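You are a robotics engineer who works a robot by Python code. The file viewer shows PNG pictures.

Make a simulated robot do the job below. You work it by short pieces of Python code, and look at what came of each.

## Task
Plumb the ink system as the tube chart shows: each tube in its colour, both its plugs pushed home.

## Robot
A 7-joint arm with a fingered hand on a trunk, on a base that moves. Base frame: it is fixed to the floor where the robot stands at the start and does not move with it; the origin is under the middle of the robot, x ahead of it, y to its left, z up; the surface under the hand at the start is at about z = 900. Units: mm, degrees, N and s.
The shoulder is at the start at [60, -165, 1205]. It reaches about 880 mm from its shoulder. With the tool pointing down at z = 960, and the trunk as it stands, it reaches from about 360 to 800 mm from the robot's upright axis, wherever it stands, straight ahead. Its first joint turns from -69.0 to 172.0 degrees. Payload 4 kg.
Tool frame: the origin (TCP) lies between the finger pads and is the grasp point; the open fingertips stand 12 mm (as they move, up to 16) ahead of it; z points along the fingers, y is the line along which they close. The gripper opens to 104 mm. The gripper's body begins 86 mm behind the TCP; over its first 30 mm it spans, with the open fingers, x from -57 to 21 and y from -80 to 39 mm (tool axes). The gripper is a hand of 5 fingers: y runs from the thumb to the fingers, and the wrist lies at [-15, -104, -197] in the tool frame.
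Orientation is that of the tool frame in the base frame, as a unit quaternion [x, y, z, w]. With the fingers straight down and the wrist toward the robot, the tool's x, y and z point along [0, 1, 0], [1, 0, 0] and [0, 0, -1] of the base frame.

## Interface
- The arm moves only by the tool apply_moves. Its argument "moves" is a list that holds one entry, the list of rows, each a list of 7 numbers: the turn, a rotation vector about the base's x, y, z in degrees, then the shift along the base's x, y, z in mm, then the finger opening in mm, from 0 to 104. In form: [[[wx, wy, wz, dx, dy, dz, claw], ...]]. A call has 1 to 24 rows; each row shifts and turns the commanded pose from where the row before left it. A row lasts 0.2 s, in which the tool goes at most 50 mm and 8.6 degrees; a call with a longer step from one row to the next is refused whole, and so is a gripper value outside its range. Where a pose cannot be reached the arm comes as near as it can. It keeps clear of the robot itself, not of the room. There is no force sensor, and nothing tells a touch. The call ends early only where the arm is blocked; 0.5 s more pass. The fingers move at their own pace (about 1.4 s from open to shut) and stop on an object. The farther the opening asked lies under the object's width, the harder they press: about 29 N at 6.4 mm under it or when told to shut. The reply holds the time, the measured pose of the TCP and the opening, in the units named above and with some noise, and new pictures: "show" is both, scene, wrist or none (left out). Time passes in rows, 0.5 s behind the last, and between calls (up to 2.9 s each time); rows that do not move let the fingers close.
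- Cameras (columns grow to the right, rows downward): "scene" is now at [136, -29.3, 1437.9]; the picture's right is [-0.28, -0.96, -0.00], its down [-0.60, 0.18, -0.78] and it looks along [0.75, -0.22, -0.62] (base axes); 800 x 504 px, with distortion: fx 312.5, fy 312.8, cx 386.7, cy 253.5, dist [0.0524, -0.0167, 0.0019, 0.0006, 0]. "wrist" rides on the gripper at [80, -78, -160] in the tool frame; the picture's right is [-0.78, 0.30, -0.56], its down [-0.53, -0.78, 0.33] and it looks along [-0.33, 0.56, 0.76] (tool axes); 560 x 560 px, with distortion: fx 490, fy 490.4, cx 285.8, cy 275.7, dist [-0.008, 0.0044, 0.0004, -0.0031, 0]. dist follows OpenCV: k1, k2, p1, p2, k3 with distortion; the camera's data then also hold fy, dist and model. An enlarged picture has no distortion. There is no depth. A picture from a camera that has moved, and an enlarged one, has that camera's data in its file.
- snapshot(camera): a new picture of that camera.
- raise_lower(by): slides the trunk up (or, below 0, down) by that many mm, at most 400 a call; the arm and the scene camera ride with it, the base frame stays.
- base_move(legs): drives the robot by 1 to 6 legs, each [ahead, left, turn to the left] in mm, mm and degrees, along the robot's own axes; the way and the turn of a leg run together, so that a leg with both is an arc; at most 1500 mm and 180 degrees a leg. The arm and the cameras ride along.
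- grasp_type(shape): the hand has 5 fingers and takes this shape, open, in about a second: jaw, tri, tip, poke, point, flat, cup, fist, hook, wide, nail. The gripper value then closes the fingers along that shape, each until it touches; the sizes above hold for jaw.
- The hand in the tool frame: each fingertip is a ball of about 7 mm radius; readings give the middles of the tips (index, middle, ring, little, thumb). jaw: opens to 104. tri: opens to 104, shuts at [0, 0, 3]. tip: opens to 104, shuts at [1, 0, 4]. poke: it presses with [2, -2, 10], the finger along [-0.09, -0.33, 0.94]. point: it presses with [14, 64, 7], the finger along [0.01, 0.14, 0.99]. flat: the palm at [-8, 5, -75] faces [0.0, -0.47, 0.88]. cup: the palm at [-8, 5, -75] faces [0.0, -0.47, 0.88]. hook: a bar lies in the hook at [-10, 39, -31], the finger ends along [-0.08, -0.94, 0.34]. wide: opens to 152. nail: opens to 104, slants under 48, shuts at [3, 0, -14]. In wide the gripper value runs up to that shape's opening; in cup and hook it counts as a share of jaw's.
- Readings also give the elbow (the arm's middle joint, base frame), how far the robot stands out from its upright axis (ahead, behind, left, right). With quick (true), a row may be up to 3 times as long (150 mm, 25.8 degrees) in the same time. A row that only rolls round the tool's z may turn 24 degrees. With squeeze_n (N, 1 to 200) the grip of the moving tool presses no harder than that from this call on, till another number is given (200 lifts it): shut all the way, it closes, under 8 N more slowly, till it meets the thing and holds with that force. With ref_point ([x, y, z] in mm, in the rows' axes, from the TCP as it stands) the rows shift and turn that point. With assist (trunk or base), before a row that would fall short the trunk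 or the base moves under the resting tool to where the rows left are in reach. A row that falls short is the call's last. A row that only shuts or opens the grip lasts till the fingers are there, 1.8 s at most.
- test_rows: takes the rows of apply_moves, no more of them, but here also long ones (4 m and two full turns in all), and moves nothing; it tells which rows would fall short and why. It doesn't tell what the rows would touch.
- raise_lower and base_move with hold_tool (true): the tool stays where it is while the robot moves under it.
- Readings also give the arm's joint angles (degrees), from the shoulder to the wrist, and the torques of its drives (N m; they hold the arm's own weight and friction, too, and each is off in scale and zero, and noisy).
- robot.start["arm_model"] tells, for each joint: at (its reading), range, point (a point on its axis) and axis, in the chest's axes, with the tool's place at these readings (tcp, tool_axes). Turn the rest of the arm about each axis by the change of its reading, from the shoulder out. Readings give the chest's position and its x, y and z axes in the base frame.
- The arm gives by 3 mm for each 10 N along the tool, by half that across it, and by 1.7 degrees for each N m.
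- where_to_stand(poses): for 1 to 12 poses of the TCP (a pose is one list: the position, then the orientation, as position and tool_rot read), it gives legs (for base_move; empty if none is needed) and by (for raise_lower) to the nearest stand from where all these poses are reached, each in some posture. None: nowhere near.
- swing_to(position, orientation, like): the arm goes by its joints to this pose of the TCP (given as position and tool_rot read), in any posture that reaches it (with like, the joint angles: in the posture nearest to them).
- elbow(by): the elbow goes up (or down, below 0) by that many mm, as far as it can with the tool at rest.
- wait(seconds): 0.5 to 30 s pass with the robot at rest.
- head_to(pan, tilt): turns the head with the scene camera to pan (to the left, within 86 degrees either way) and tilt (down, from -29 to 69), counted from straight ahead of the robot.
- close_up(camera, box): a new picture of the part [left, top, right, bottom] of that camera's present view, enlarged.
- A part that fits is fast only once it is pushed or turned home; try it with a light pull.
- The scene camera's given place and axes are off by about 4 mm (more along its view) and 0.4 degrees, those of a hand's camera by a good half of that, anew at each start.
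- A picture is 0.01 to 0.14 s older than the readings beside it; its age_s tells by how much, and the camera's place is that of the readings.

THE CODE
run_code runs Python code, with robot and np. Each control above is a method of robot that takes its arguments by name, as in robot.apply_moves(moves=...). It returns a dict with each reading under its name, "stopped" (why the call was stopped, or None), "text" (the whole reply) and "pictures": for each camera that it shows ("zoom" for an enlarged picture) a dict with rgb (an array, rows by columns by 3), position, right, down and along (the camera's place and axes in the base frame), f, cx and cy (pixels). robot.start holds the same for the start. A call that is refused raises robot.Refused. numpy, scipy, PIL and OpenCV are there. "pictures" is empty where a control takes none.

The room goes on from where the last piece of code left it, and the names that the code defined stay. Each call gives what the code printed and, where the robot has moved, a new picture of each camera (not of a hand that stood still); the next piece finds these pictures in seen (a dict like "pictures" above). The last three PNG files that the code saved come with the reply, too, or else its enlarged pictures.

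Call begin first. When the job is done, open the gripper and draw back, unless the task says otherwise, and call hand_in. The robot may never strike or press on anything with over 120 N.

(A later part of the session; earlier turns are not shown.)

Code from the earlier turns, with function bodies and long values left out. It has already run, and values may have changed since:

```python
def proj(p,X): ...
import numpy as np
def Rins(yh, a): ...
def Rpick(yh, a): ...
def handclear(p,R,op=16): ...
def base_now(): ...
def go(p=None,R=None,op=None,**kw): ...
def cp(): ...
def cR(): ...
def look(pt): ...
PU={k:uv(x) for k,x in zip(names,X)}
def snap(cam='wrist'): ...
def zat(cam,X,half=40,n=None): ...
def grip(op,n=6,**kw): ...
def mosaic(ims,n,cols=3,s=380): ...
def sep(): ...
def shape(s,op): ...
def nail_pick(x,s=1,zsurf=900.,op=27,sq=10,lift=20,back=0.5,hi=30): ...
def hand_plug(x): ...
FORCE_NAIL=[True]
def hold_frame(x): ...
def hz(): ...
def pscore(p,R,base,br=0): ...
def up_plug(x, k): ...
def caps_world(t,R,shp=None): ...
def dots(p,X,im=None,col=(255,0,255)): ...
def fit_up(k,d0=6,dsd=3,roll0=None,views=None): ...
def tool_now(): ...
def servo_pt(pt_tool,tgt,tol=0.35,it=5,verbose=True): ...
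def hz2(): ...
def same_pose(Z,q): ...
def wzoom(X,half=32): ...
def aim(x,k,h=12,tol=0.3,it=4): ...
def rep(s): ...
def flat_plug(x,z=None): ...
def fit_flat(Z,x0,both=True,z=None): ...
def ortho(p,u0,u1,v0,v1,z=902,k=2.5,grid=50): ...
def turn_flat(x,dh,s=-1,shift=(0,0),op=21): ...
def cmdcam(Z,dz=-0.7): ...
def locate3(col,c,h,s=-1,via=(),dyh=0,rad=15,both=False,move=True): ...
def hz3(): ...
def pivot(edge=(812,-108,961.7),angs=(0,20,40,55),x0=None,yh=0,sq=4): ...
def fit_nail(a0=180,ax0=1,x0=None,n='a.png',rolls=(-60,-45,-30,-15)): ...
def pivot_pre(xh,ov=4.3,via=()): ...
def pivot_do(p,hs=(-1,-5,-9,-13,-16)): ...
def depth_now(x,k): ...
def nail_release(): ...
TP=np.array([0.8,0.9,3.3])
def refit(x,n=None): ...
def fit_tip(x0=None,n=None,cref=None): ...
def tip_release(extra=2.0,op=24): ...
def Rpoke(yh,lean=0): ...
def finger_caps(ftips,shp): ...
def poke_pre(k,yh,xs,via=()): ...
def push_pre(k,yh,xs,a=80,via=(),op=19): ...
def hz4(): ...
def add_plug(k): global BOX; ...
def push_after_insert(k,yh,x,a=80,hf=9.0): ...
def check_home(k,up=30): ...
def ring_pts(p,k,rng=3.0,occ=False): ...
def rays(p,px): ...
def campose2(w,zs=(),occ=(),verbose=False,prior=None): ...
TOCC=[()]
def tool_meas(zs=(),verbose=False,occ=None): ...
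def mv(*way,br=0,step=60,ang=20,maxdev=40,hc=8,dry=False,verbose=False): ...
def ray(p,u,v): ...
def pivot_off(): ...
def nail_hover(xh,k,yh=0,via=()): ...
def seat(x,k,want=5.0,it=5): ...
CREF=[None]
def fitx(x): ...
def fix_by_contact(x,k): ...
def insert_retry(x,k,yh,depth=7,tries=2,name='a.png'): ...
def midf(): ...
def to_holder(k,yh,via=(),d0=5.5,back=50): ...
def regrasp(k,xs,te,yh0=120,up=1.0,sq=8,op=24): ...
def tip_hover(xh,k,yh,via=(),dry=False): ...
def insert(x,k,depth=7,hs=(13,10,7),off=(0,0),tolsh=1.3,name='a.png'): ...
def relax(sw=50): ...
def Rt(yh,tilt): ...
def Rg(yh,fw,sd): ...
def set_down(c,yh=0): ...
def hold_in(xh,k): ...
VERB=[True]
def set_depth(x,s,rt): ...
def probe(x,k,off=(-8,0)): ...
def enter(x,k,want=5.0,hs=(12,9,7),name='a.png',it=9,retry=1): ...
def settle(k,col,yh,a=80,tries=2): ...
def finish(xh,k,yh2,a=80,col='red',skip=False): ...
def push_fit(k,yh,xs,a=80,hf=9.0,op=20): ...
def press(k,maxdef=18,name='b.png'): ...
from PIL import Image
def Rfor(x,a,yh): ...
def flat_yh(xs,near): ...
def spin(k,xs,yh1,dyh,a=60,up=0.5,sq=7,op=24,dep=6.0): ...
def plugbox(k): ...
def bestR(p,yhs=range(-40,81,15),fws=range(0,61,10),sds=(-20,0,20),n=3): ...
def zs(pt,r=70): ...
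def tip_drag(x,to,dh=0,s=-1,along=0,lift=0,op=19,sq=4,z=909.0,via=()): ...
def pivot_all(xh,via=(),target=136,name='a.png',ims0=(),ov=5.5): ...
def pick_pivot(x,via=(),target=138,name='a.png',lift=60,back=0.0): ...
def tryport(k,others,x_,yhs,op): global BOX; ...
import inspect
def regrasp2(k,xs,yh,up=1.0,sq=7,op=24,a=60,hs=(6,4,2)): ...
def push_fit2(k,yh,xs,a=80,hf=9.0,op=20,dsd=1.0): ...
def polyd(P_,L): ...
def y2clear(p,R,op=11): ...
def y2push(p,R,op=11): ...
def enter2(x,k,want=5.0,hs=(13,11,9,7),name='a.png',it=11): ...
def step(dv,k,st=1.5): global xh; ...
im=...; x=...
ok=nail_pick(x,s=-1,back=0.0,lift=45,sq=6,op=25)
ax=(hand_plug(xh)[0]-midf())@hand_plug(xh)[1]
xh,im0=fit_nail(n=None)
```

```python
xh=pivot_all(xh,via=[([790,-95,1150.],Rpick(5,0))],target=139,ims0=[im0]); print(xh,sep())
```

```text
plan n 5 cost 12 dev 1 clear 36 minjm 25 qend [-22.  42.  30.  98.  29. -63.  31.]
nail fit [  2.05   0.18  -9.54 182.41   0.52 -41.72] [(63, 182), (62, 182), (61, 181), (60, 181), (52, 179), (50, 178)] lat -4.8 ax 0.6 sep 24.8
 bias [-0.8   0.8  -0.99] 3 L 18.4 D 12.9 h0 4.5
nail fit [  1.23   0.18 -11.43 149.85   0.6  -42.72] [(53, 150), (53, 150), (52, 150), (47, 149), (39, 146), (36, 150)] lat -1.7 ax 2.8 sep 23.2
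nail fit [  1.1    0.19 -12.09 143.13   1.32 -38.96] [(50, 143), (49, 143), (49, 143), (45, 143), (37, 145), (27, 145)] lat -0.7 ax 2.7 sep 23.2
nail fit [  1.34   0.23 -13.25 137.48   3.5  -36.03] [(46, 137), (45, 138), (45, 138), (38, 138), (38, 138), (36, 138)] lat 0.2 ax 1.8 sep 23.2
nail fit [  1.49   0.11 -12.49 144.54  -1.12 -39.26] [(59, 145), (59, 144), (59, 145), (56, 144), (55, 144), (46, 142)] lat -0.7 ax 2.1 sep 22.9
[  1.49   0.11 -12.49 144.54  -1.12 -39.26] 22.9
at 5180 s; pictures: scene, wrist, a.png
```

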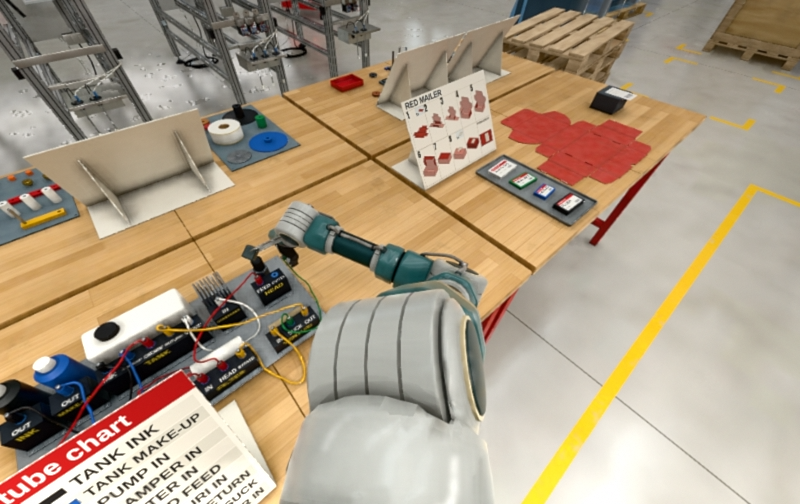

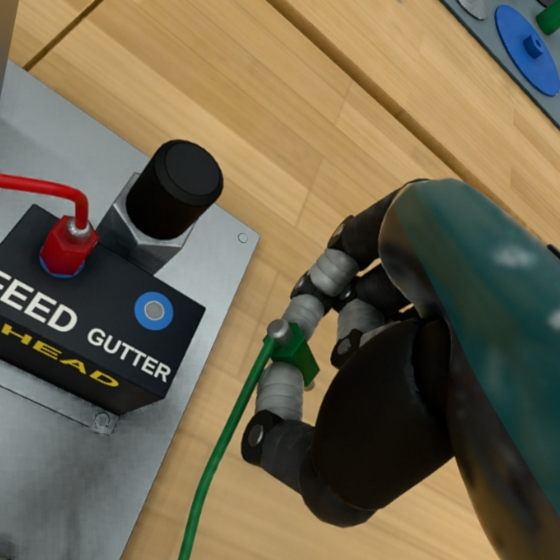

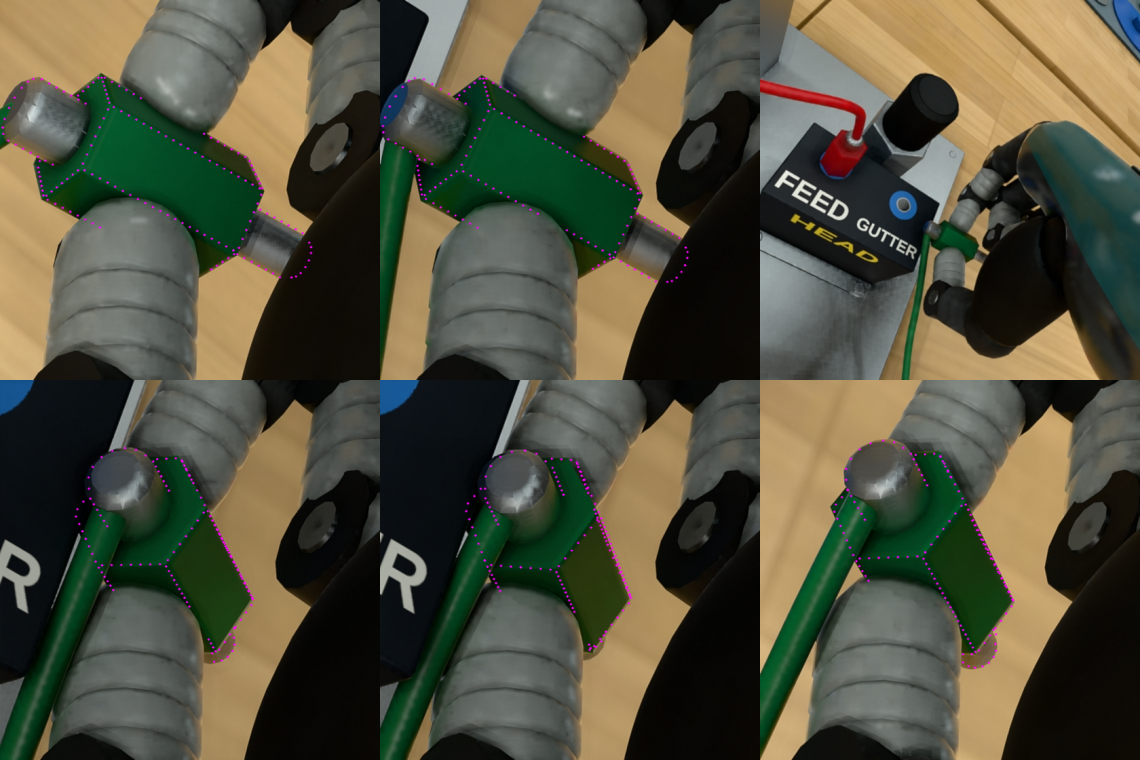

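```python
xh,im=nail_hover(xh,'H_GUT',yh=-10); k='H_GUT'; TOCC[0]=()
tip,d=hold_frame(xh); R=cR(); B=[]; b=np.zeros(3)
for h in (13,11,9,7):
    go(PU[k]+[0,0,h]-R@tip-b,step=4)
    for j in range(2):
        t,Rm,n,q=tool_meas([zat('wrist',PU[k],22)])
        if n>=0.6: B.append(t+Rm@tip-(cp()+R@tip))
    if B: b=np.mean(B,0)
print(b,len(B),np.std(B,0))
go(PU[k]+[0,0,4.5]-R@tip-b,step=2); ims=[step([0,0,0],k),step([0,0,-1.5],k)]; mosaic(ims,'a.png',s=560)
```

```text
score 30 clear 6.0
plan n 4 cost 23 dev 3 clear 19 minjm 46 qend [-16.  24.  48.  87.  76. -48.   9.]
nail fit [  1.51   0.15 -12.6  145.65  -1.28 -38.44] [(58, 146), (58, 146), (49, 145), (49, 144)] lat -0.7 ax 2.0 sep 23.8
[-2.05 -0.14 -0.55] 8 [0.5  0.31 0.58]
nail fit [  1.84   0.08 -12.74 146.55  -2.07 -39.2 ] [(58, 147), (58, 146), (51, 145), (50, 145)] lat -0.8 ax 1.7 sep 23.8
   tip [-0.42 -1.04  5.15  1.4 ] 3 tilt [-1.1 -0.7] cmd [ 1.6 -0.1  5.4]
nail fit [  1.34   0.16 -12.54 145.78  -1.49 -38.02] [(59, 146), (58, 146), (56, 146), (49, 144)] lat -0.6 ax 2.2 sep 23.8
   tip [ 0.02 -1.58  2.54  1.3 ] 3 tilt [-0.4  0.1] cmd [2.  0.  3.4]
at 5190 s; pictures: scene, wrist, a.png
```

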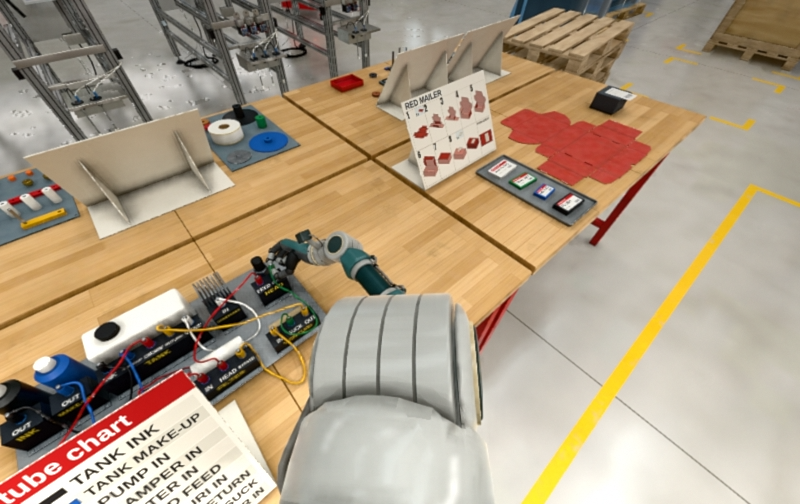

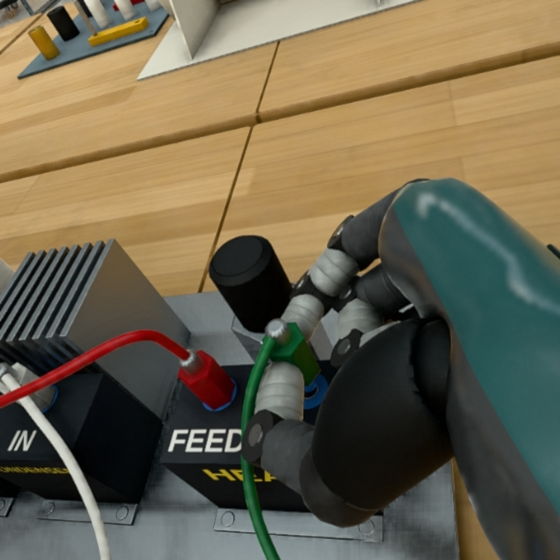

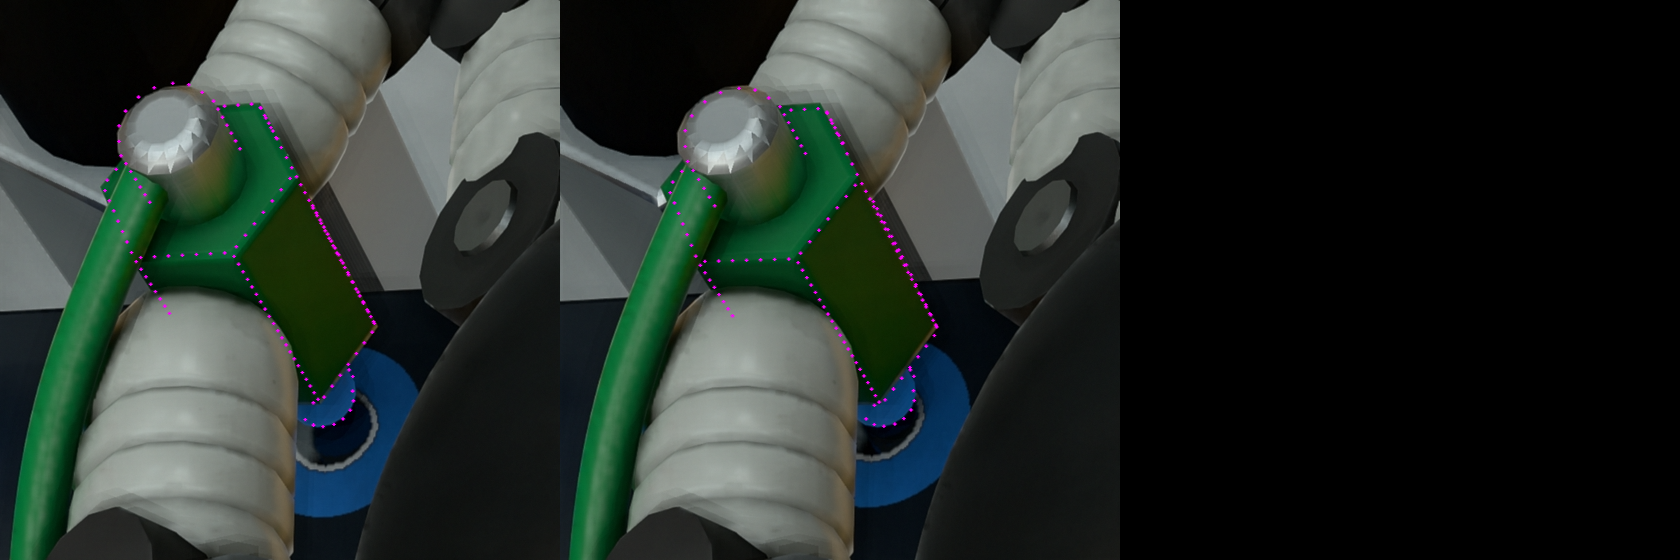

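```python
ims=[step([-0.2,1.4,-0.5],k),step([0,0,-1.8],k),step([0,0,-1.8],k)]; mosaic(ims,'a.png',s=500)
```

```text
nail fit [  1.58   0.11 -12.54 146.21  -1.38 -39.39] [(58, 146), (56, 146), (49, 144), (49, 144)] lat -0.8 ax 2.0 sep 23.8
   tip [-0.21 -0.3   2.4   1.47] 3 tilt [-0.4 -0.4] cmd [1.8 1.4 3.1]
nail fit [  1.51   0.09 -12.56 148.51  -2.91 -40.55] [(61, 149), (60, 149), (59, 150), (58, 148)] lat -0.8 ax 2.0 sep 23.8
   tip [-1.07 -0.7   0.75  1.4 ] 3 tilt [-2.2 -2.6] cmd [1.  0.6 1.3]
nail fit [  2.03   0.1  -12.7  148.08  -2.84 -37.71] [(60, 148), (60, 148), (59, 148), (59, 148)] lat -1.0 ax 1.5 sep 23.8
   tip [-0.63 -0.45 -0.51  1.3 ] 3 tilt [-2.  -2.1] cmd [ 1.1  0.9 -0. ]
at 5192 s; pictures: scene, wrist, a.png
```

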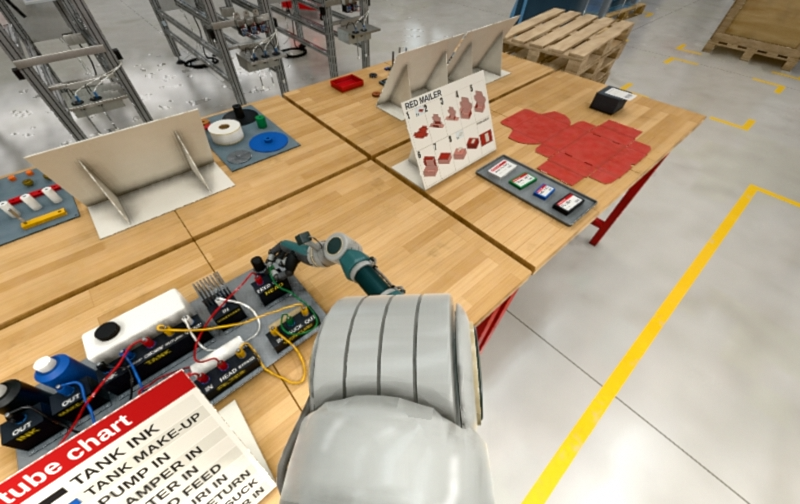

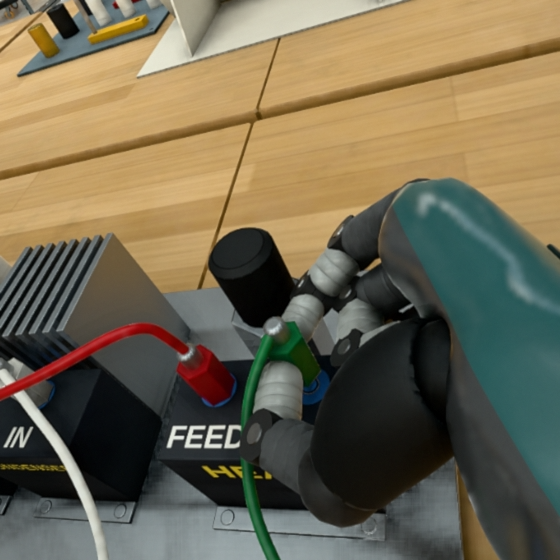

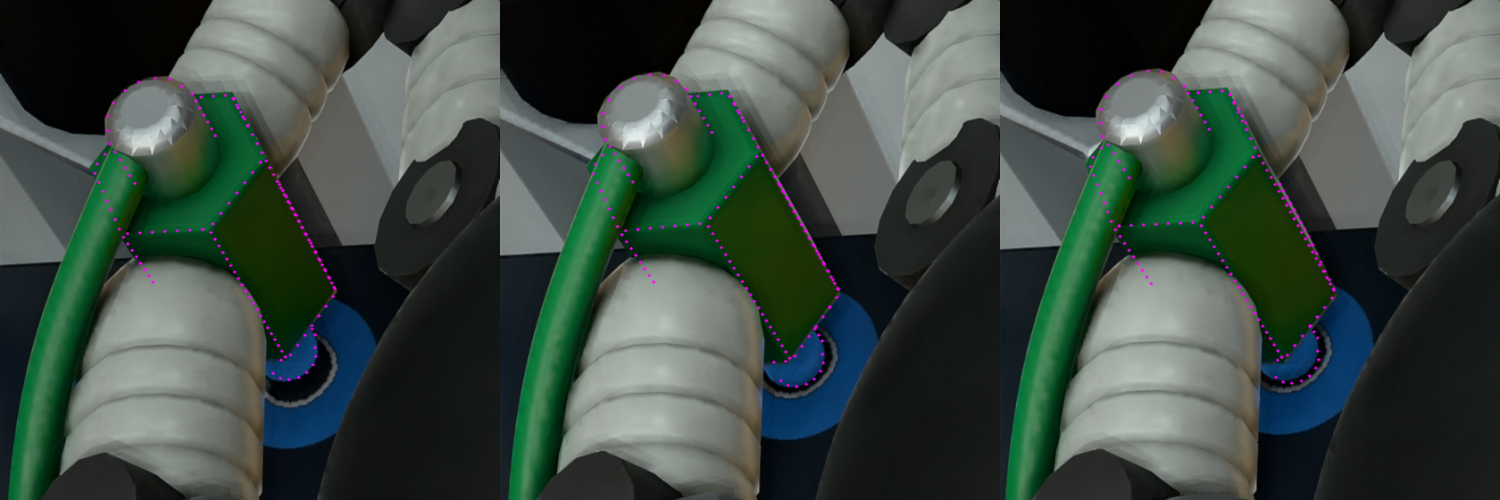

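```python
ims=[step([-0.5,-0.5,-1.5],k),step([-0.3,-0.3,-1.6],k),step([0,0,-1.6],k),step([0,0,-1.5],k)]; mosaic(ims,'a.png',s=400)
```

```text
nail fit [  2.34   0.09 -12.86 146.04  -2.58 -38.27] [(60, 146), (60, 146), (60, 146), (59, 146)] lat -0.9 ax 1.2 sep 23.9
   tip [-0.48 -0.47 -1.07  1.37] 3 tilt [-1.4 -0.2] cmd [ 0.8  1.2 -1.2]
nail fit [  2.34   0.2  -13.1  144.24  -2.15 -36.54] [(54, 144), (54, 144), (54, 144), (49, 143)] lat -0.7 ax 1.1 sep 23.9
   tip [-0.2  -0.42 -2.81  1.3 ] 3 tilt [-0.6  1.6] cmd [ 0.9  1.4 -2.7]
nail fit [  2.48   0.17 -13.1  145.94  -2.27 -36.93] [(55, 146), (53, 146), (53, 146), (52, 146)] lat -0.8 ax 0.9 sep 23.9
   tip [-0.33 -0.5  -3.3   1.37] 3 tilt [-1. -0.] cmd [ 0.7  0.8 -4.2]
nail fit [  2.68   0.18 -13.2  146.53  -2.04 -37.  ] [(53, 147), (52, 147), (51, 145), (48, 144)] lat -0.8 ax 0.7 sep 23.5
   tip [-0.38 -0.46 -3.38  1.37] 3 tilt [-0.9 -0.7] cmd [ 0.7  0.6 -5.4]
at 5194 s; pictures: scene, wrist, a.png
```

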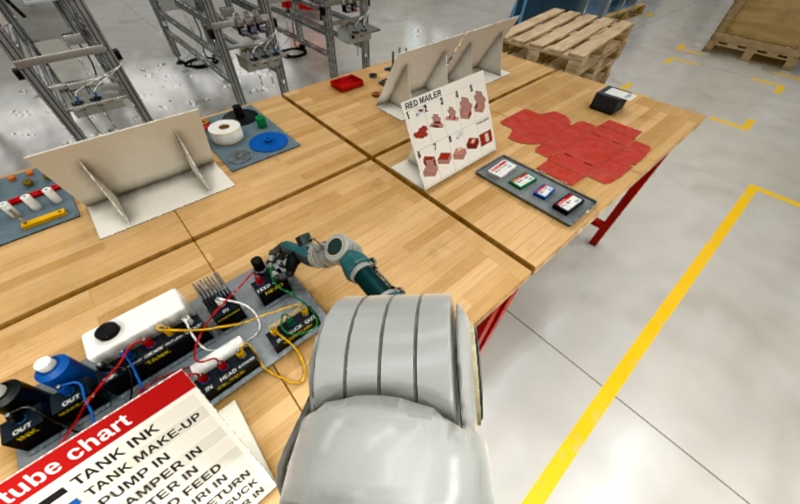

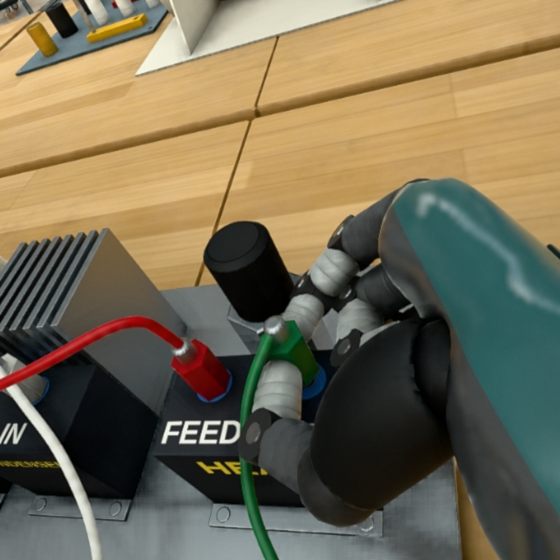

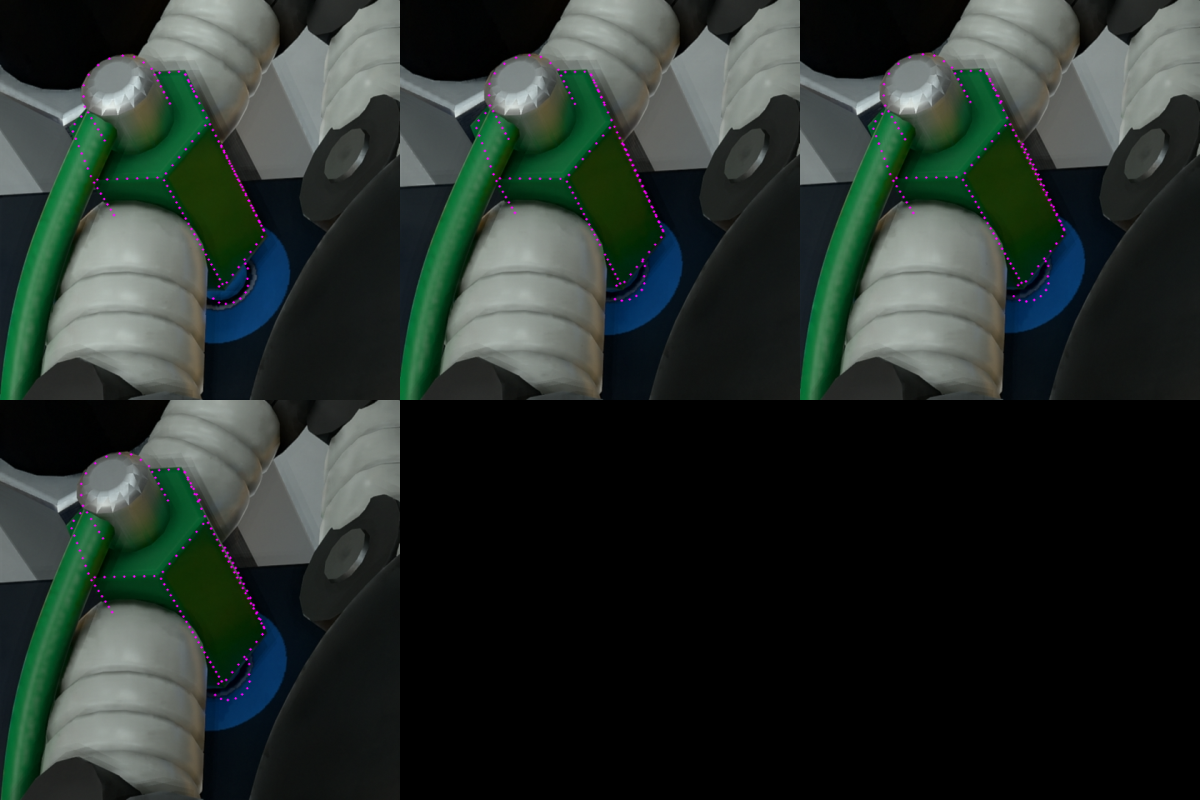

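```python
ims=[step([0,0,-1.5],k),step([0,0,-1.2],k)]
go(cp()+[0,0,2]); grip(17,5); grip(24,4); go(cp()+[-2,-16,8],step=4); ims.append(snap()['rgb']); go(cp()+[0,-20,50],step=10); ims.append(snap()['rgb'])
mosaic(ims,'a.png',s=400); Image.fromarray(zs([750,-90,960],110)).save('b.png')
```

```text
nail fit [  2.78   0.19 -13.33 147.48  -2.33 -36.85] [(52, 147), (51, 146), (51, 147), (50, 147)] lat -0.8 ax 0.5 sep 23.5
   tip [-0.3  -0.49 -4.21  1.4 ] 3 tilt [-1.4 -1.5] cmd [ 0.5  0.2 -6.8]
nail fit [  2.98   0.14 -13.53 147.26  -2.64 -37.33] [(54, 147), (52, 146), (51, 145), (49, 146)] lat -0.7 ax 0.3 sep 25.4
   tip [-0.58 -0.49 -4.35  1.4 ] 3 tilt [-1.6 -1.2] cmd [ 0.4  0.3 -7.7]
at 5201 s; pictures: scene, wrist, a.png, b.png
```

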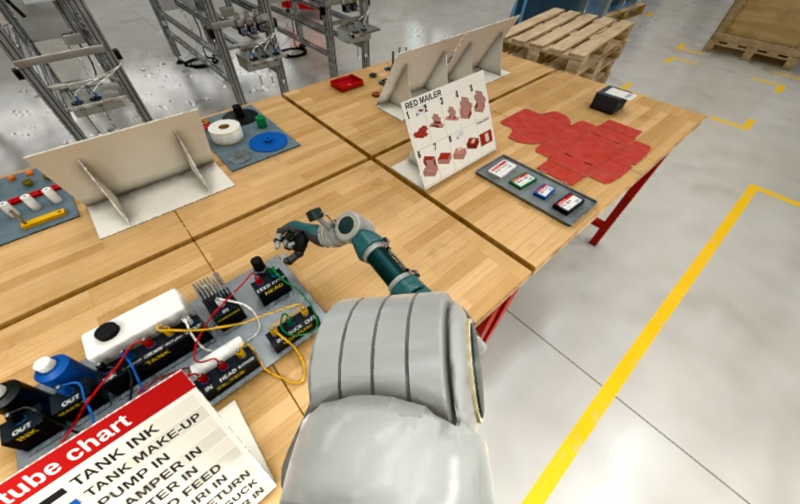

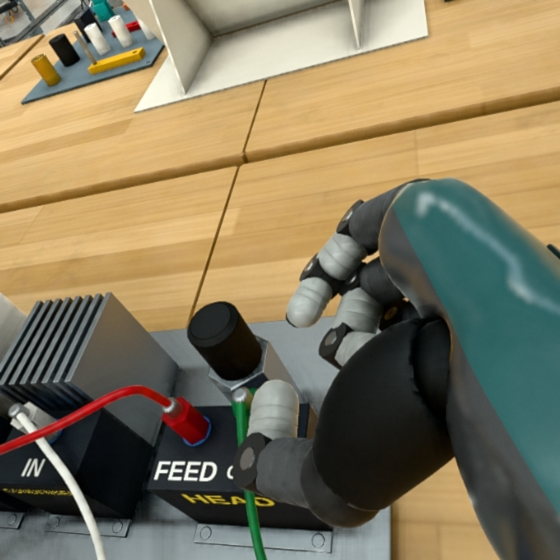

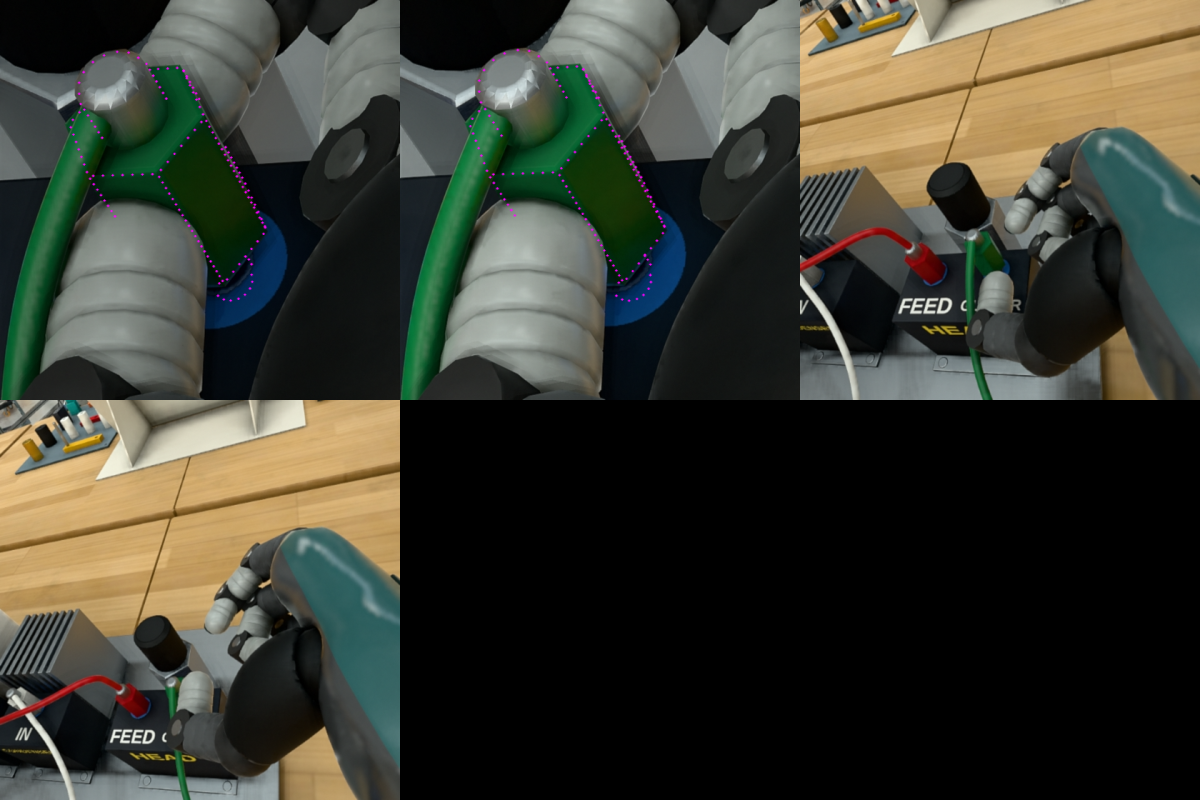

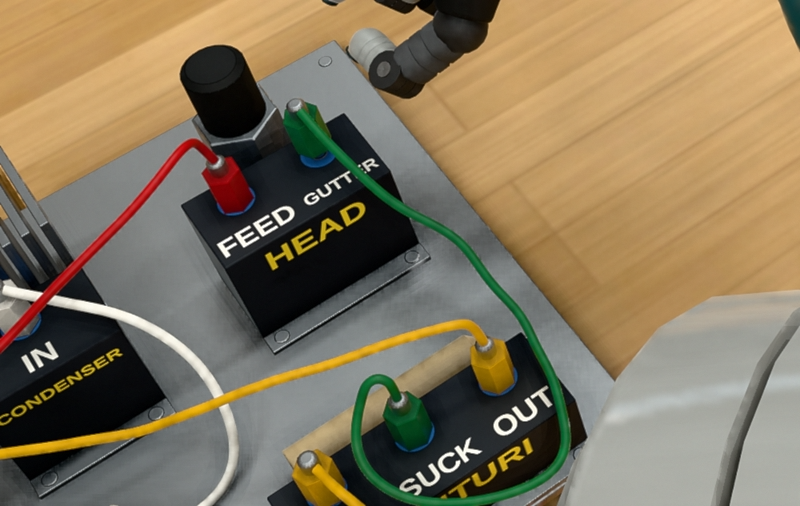

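```python
shape('tip',21); FORCE_NAIL[0]=False; CREF[0]=None; yh=114; R=Rins(yh,80); VERB[0]=False
mv(([800,-140,1075.],Rpick(25,0)),([800,-105,1085.],Rins(80,78)),(PU[k]+[0,0,85]-R@TP,R)); go(PU[k]+[0,0,52]-R@TP,R,step=6)
print(settle(k,'green',yh,80,tries=2))
```

```text
plan n 9 cost 65 dev 4 clear 36 minjm 23 qend [   2.   58.   20.   66.   90.  -92. -103.]
standing H_GUT [ 0.08 -0.05  5.88 -2.27 -0.83 30.13] [66, 64, 64, 63] rings 2.2 tool err [ 1.37 -1.96 -1.08]
 bias [ 0.48 -0.4  -0.52] 3
standing H_GUT [ 0.07 -0.06  5.82 -1.74 -1.59 30.22] [62, 61, 61, 60] rings 2.3 tool err [ 0.37 -0.53  0.05]
  ferrule x -0.8 y 0.6
 press sep 16.3 0.9
   -3 [ 0.9 -0.5 15.3] 1.9 defl 2.7 F 6.3 16.3
   -5.5 [ 0.6 -0.1 14.5] 1.9 defl 4.3 F 8.0 16.3
   -8 [-0.1 -0.1 12.9] 2.0 defl 5.3 F 13.4 16.8
   -10 [ 0.2 -0.5  9.9] 2.2 defl 4.3 F 8.9 16.8
   -12 [ 0.3 -0.5  9.2] 2.2 defl 5.6 F 11.9 16.8
   -14 [ 0.5 -0.2  8.9] 2.3 defl 7.3 F 15.1 16.8
   -16 [0.4 0.4 8.7] 2.3 defl 9.1 F 17.7 16.8
   -18 [0.4 0.6 8.6] 2.0 defl 11.0 F 19.5 15.9
home True
standing H_GUT [-0.09 -0.1  11.   -1.11  0.24 30.31] [59, 58, 56, 55] rings 2.0 tool err [ 0.55 -0.21  0.92]
DONE H_GUT
True
at 5233 s; pictures: scene, wrist, b.png, c.png
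```

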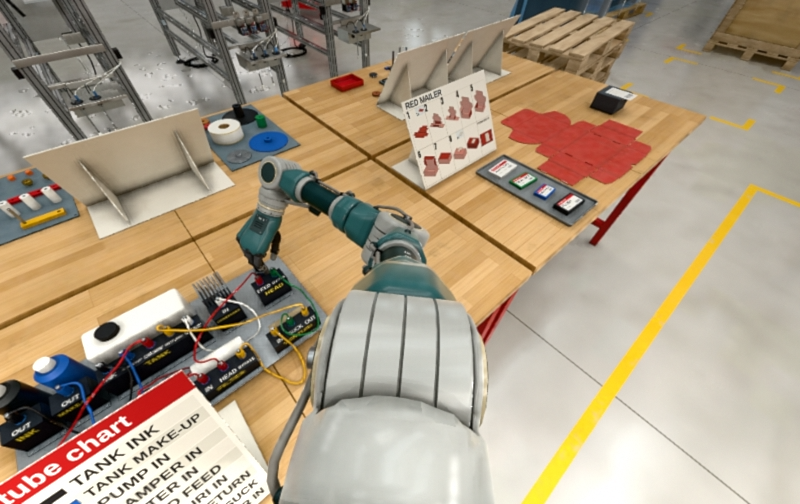

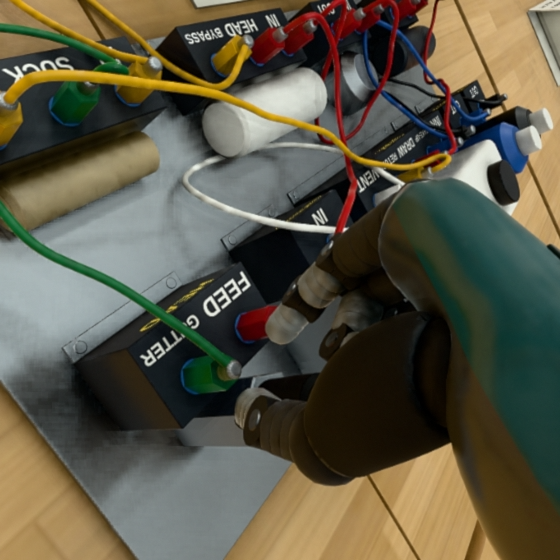

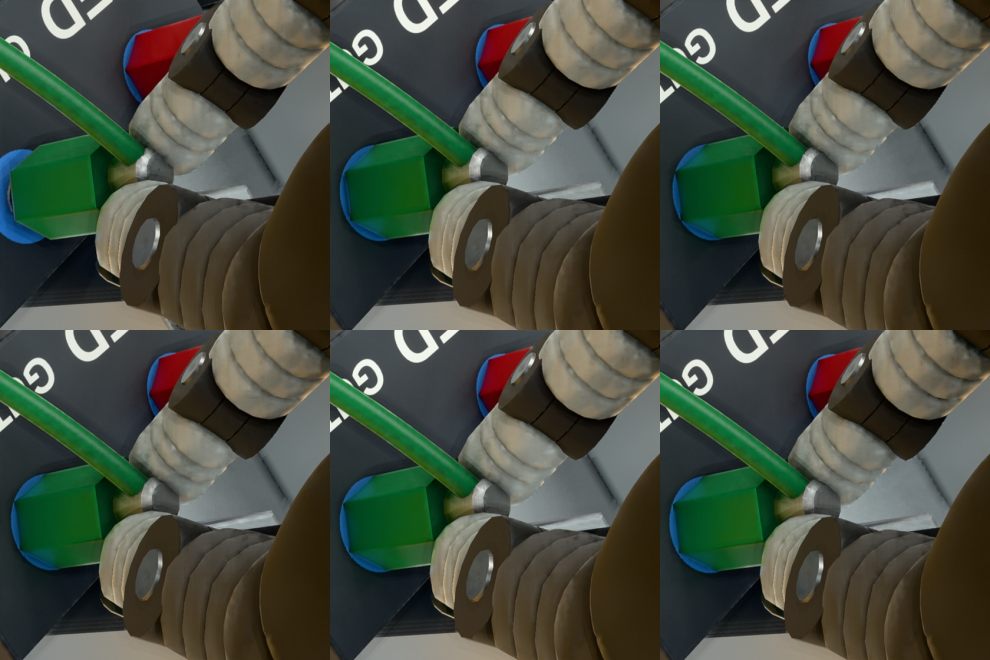

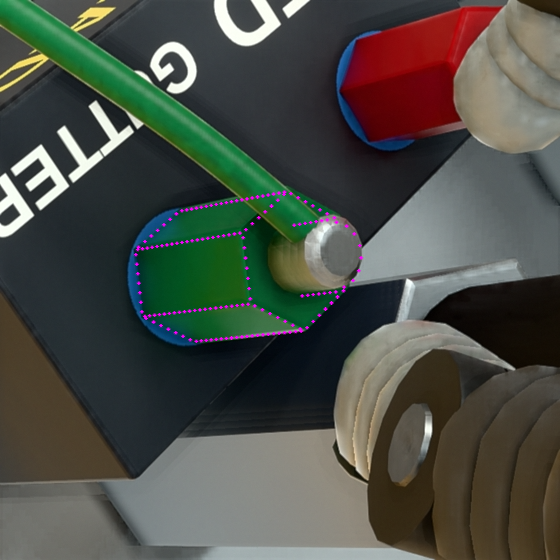

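```python
go(cp()+[0,0,50]); VERB[0]=True
from PIL import ImageDraw
def sheet(keys,name,half=20,s=300):
    ims=[]
    for k_ in keys:
        w=snap(); u_,v_=proj(w,PU[k_]+[0,0,10])
        if not(20<u_<540 and 20<v_<540): print(k_,'out of view',round(u_),round(v_)); continue
        Z=zat('wrist',PU[k_]+[0,0,12],half); a=np.array(proj(Z,PU[k_])); b_=np.array(proj(Z,PU[k_]+[0,0,20])); ang=np.degrees(np.arctan2((b_-a)[0],-(b_-a)[1]))
        I=Image.fromarray(Z['rgb']).rotate(ang,resample=Image.BICUBIC).resize((s,s)); I=Image.fromarray((255*(np.array(I)/255.)**0.7).astype(np.uint8)); ImageDraw.Draw(I).text((4,4),k_,fill=(0,255,255)); ims.append(np.array(I))
    n=len(ims); cols=min(5,n); rows=(n+cols-1)//cols; M=np.zeros((rows*s,cols*s,3),np.uint8)
    for i,a in enumerate(ims): M[i//cols*s:(i//cols+1)*s,i%cols*s:(i%cols+1)*s]=a
    Image.fromarray(M).save(name)
mv(([780,-110,1090.],Rins(90,70)),([730,-120,1055.],Rins(75,55)))
sheet(['V_OUT','V_SUCK','V_IN','F_BYP','F_HEAD','F_IN','H_GUT','H_FEED','C_IN','T_VENT'],'a.png')
```

```text
plan n 4 cost 40 dev 5 clear 64 minjm 26 qend [-32.  22.  52. 118.  60. -62. -74.]
V_OUT out of view 19 248
F_BYP out of view 135 -23
F_HEAD out of view 157 -73
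F_IN out of view 176 -118
at 5239 s; pictures: scene, wrist, a.png
```

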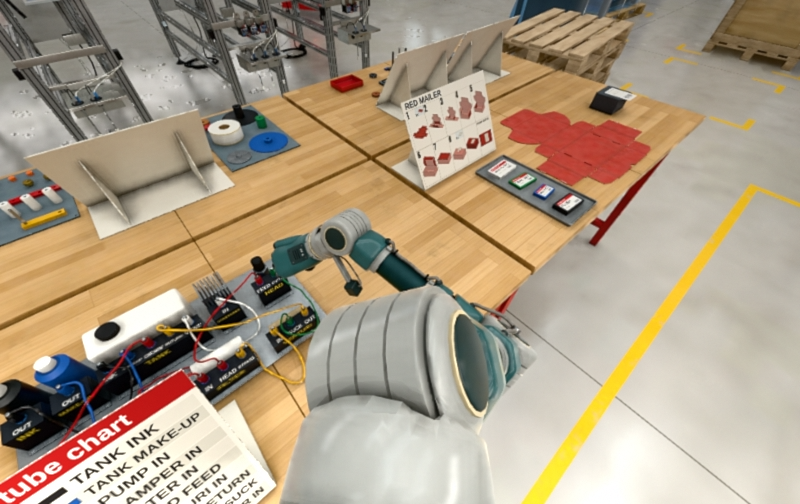

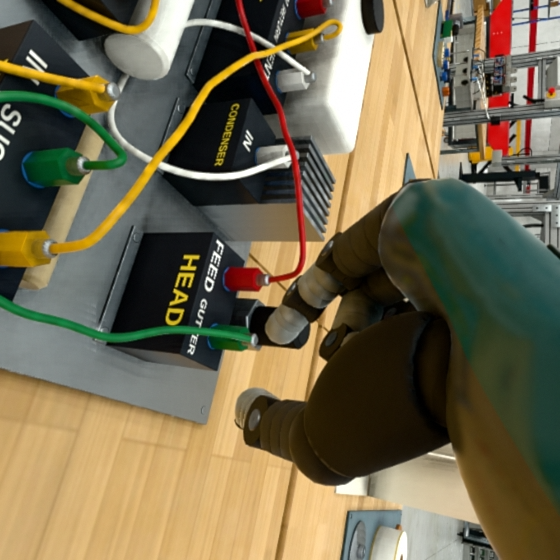

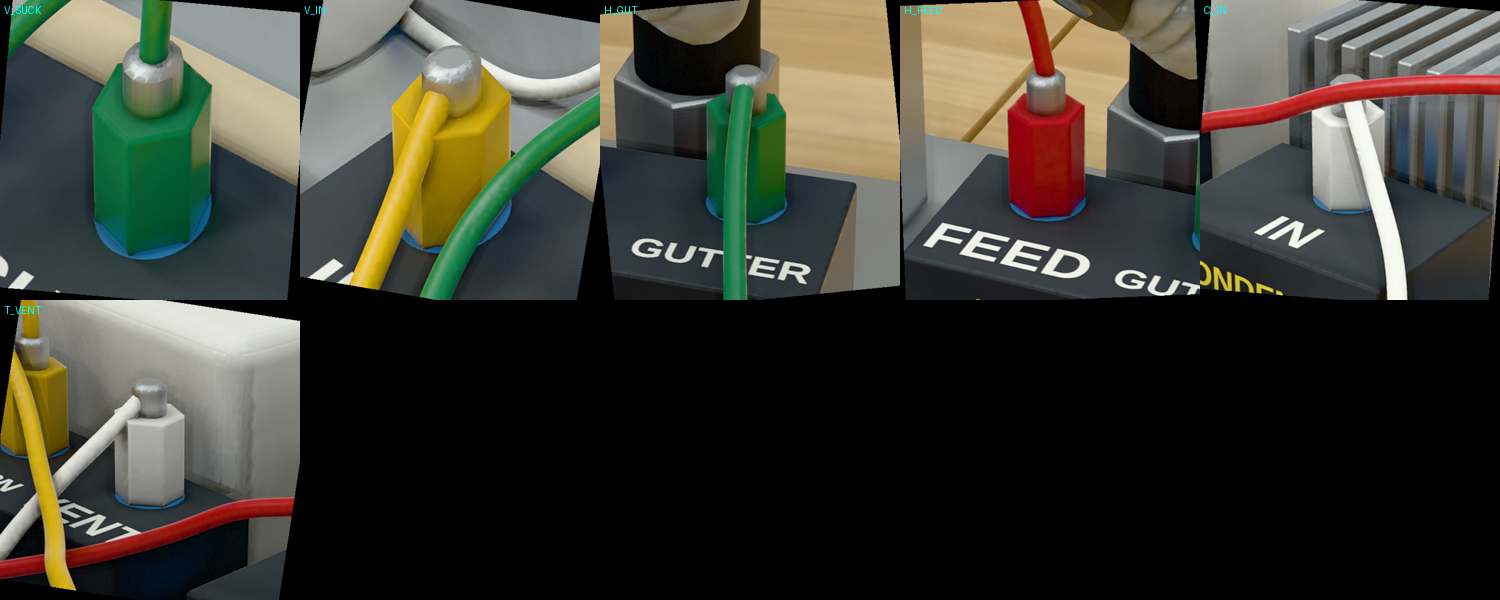

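```python
mv(([660,-100,1060.],Rins(80,58)),([630,-70,1045.],Rins(92,55)))
sheet(['V_OUT','F_BYP','F_HEAD','F_IN','D_OUT','D_IN','P_OUT','P_IN','T_RET','T_DRAW'],'a.png')
w=([780,170,1085.],Rins(112,60)); print(pscore(*w,base_now()),handclear(np.array(w[0]),w[1],20).min())
mv(([700,0,1100.],Rins(100,62)),w)
sheet(['T_RET','T_DRAW','T_MU','T_INK','MU_OUT','INK_OUT','D_OUT','D_IN','P_OUT','P_IN'],'b.png')
```

```text
plan n 3 cost 25 dev 1 clear 79 minjm 15 qend [-40.  13.  49. 129.  69. -65. -90.]
P_IN out of view 349 8
29.999999999999996 85.96580937687493
plan n 6 cost 33 dev 3 clear 83 minjm 18 qend [ 12.  40.   6.  98.  66. -72. -77.]
at 5250 s; pictures: scene, wrist, a.png, b.png
```

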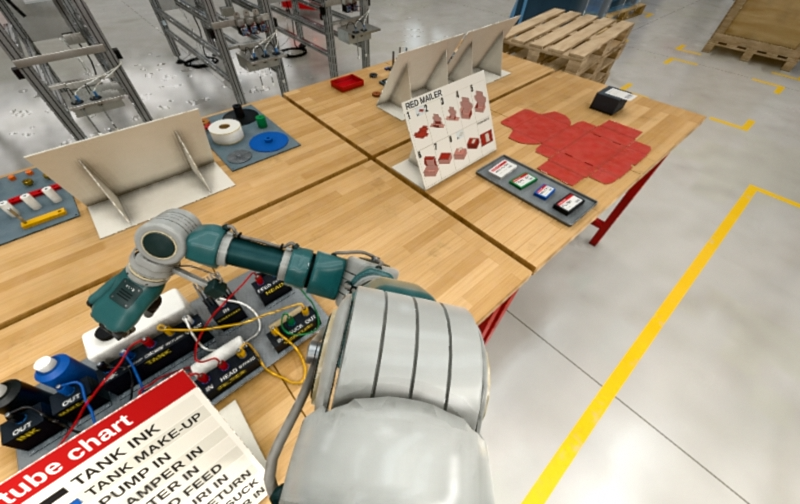

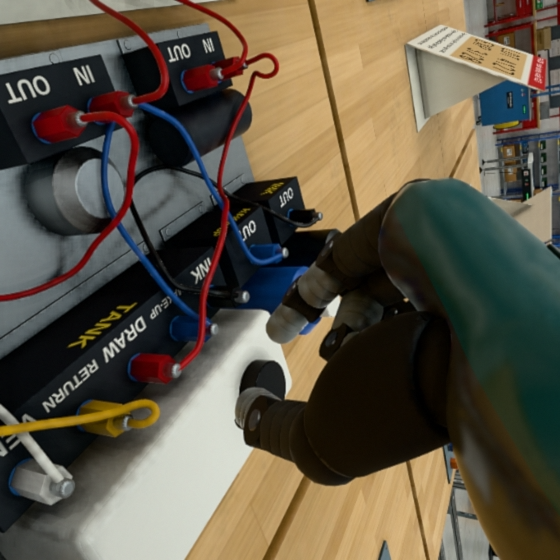

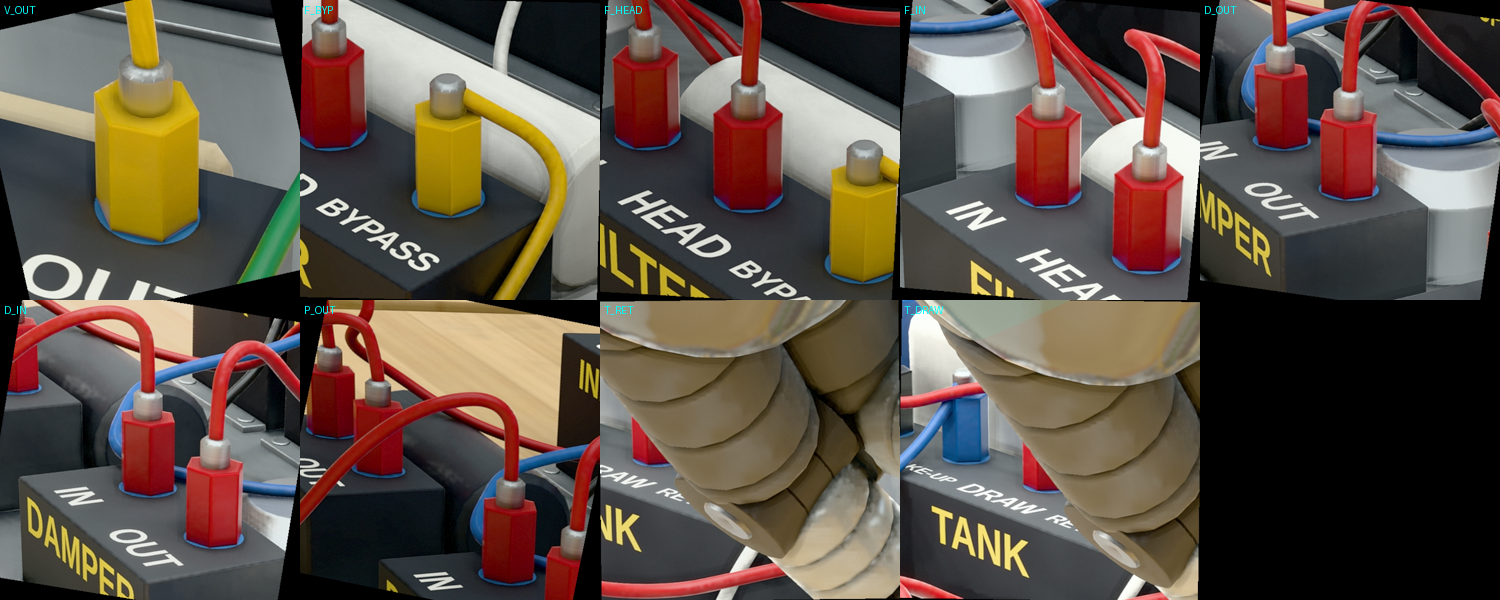

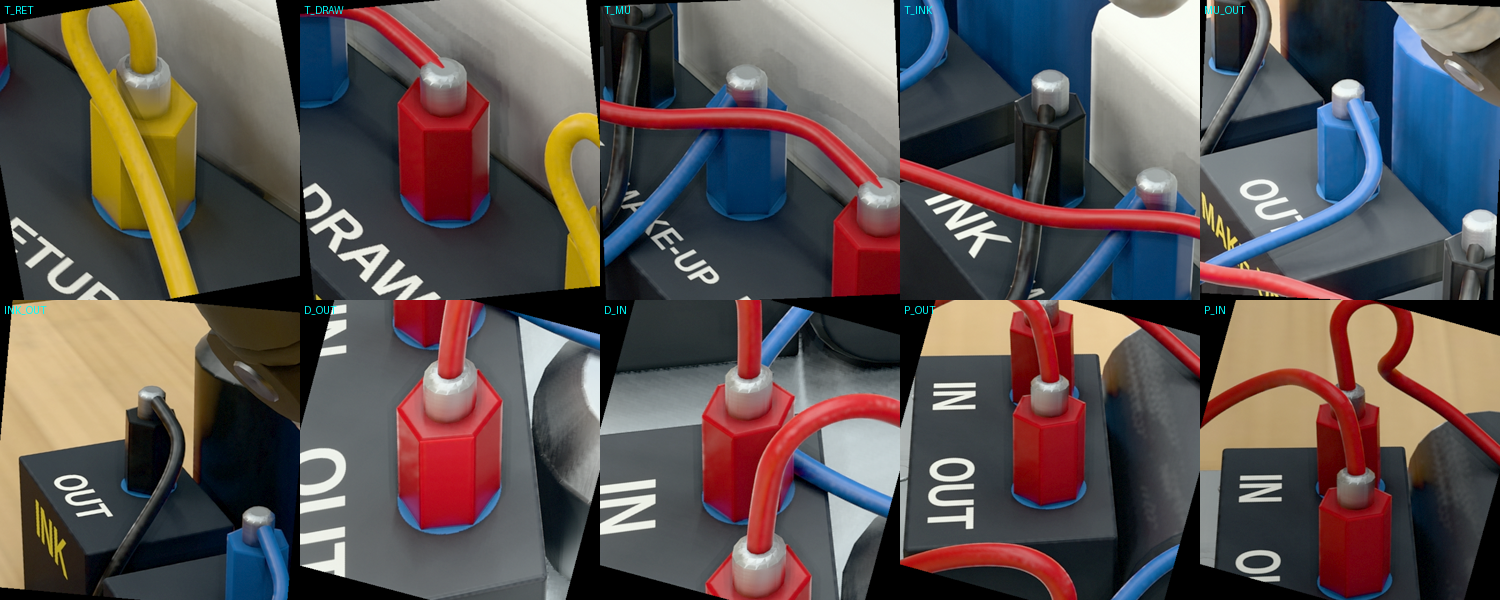

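```python
for w in (([800,220,1085.],Rins(135,60)),([790,240,1075.],Rins(128,55))): print(pscore(*w,base_now()),handclear(np.array(w[0]),w[1],20).min())
mv(([795,230,1080.],Rins(132,58)))
sheet(['P_IN','P_OUT','T_INK','INK_OUT','MU_OUT'],'a.png')
for k_ in ('P_IN','T_INK'):
    try: xs,te,im=fit_up(k_,d0=9,dsd=2.5)
    except Exception as e: print(k_,e)
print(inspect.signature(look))
```

```text
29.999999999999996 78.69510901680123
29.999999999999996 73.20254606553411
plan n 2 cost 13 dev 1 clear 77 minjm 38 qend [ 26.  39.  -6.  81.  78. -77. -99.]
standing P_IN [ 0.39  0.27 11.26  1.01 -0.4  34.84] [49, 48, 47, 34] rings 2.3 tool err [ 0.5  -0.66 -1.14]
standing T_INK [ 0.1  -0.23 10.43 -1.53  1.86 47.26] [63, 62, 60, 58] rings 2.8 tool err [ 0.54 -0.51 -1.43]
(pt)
at 5252 s; pictures: scene, wrist, a.png
```

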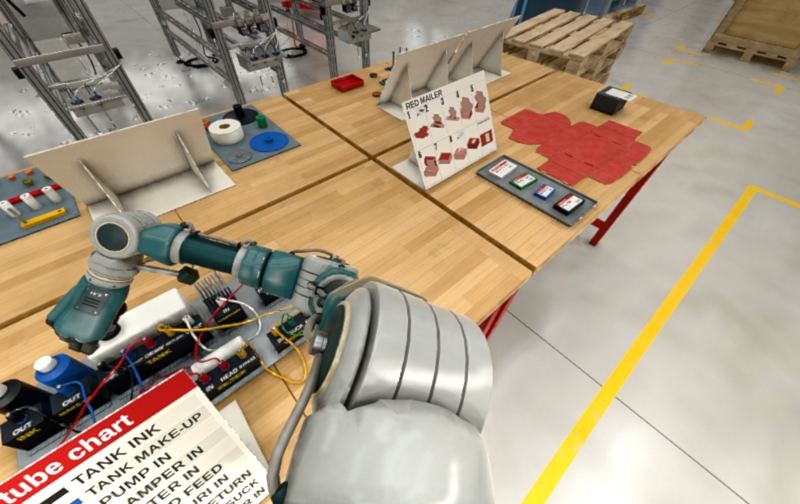

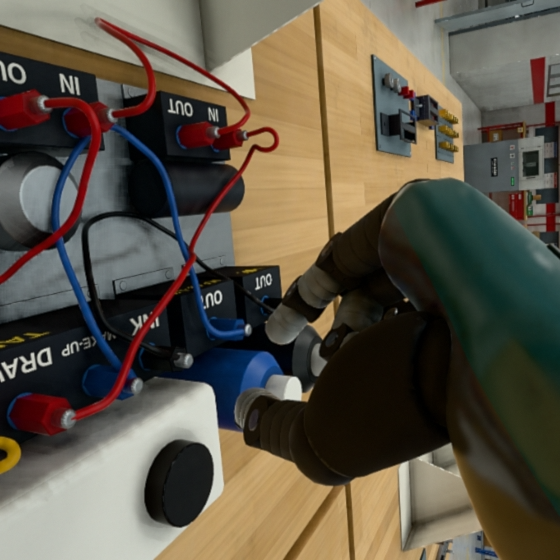

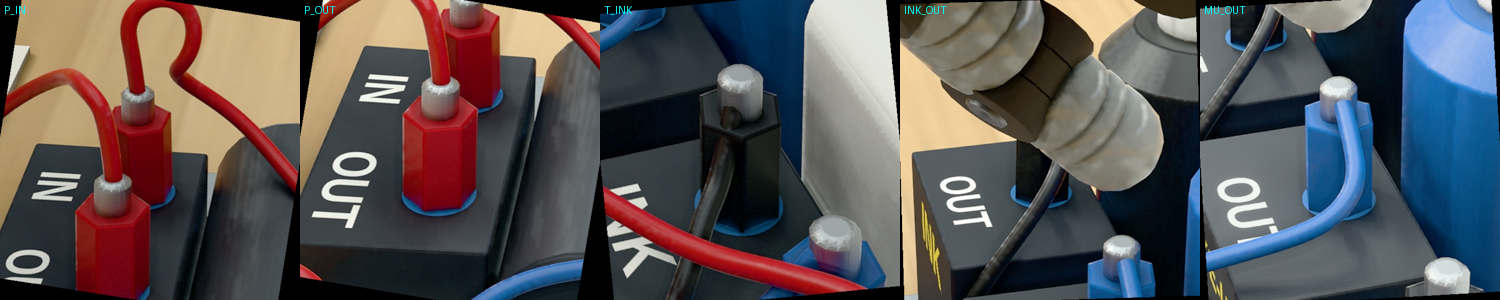

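```python
mv(([770,120,1120.],Rins(110,65)),([700,-130,1150.],Rins(60,80)),([640,-330,1150.],Rpick(25,0)))
shape('jaw',100)
look([480,300,1000])
p_=snap('scene'); P4=np.array([proj(p_,q_) for q_ in ([425,120,900],[425,545,900],[560,120,1200],[560,545,1200])]); print(P4.round())
Image.fromarray(p_['rgb']).save('a.png')
```

```text
plan n 11 cost 47 dev 2 clear 83 minjm 22 qend [-44.  26.  90. 108.  75. -89. -32.]
[[432. 330.]
 [300. 225.]
 [511. 219.]
 [313.  95.]]
at 5270 s; pictures: scene, wrist, a.png
```

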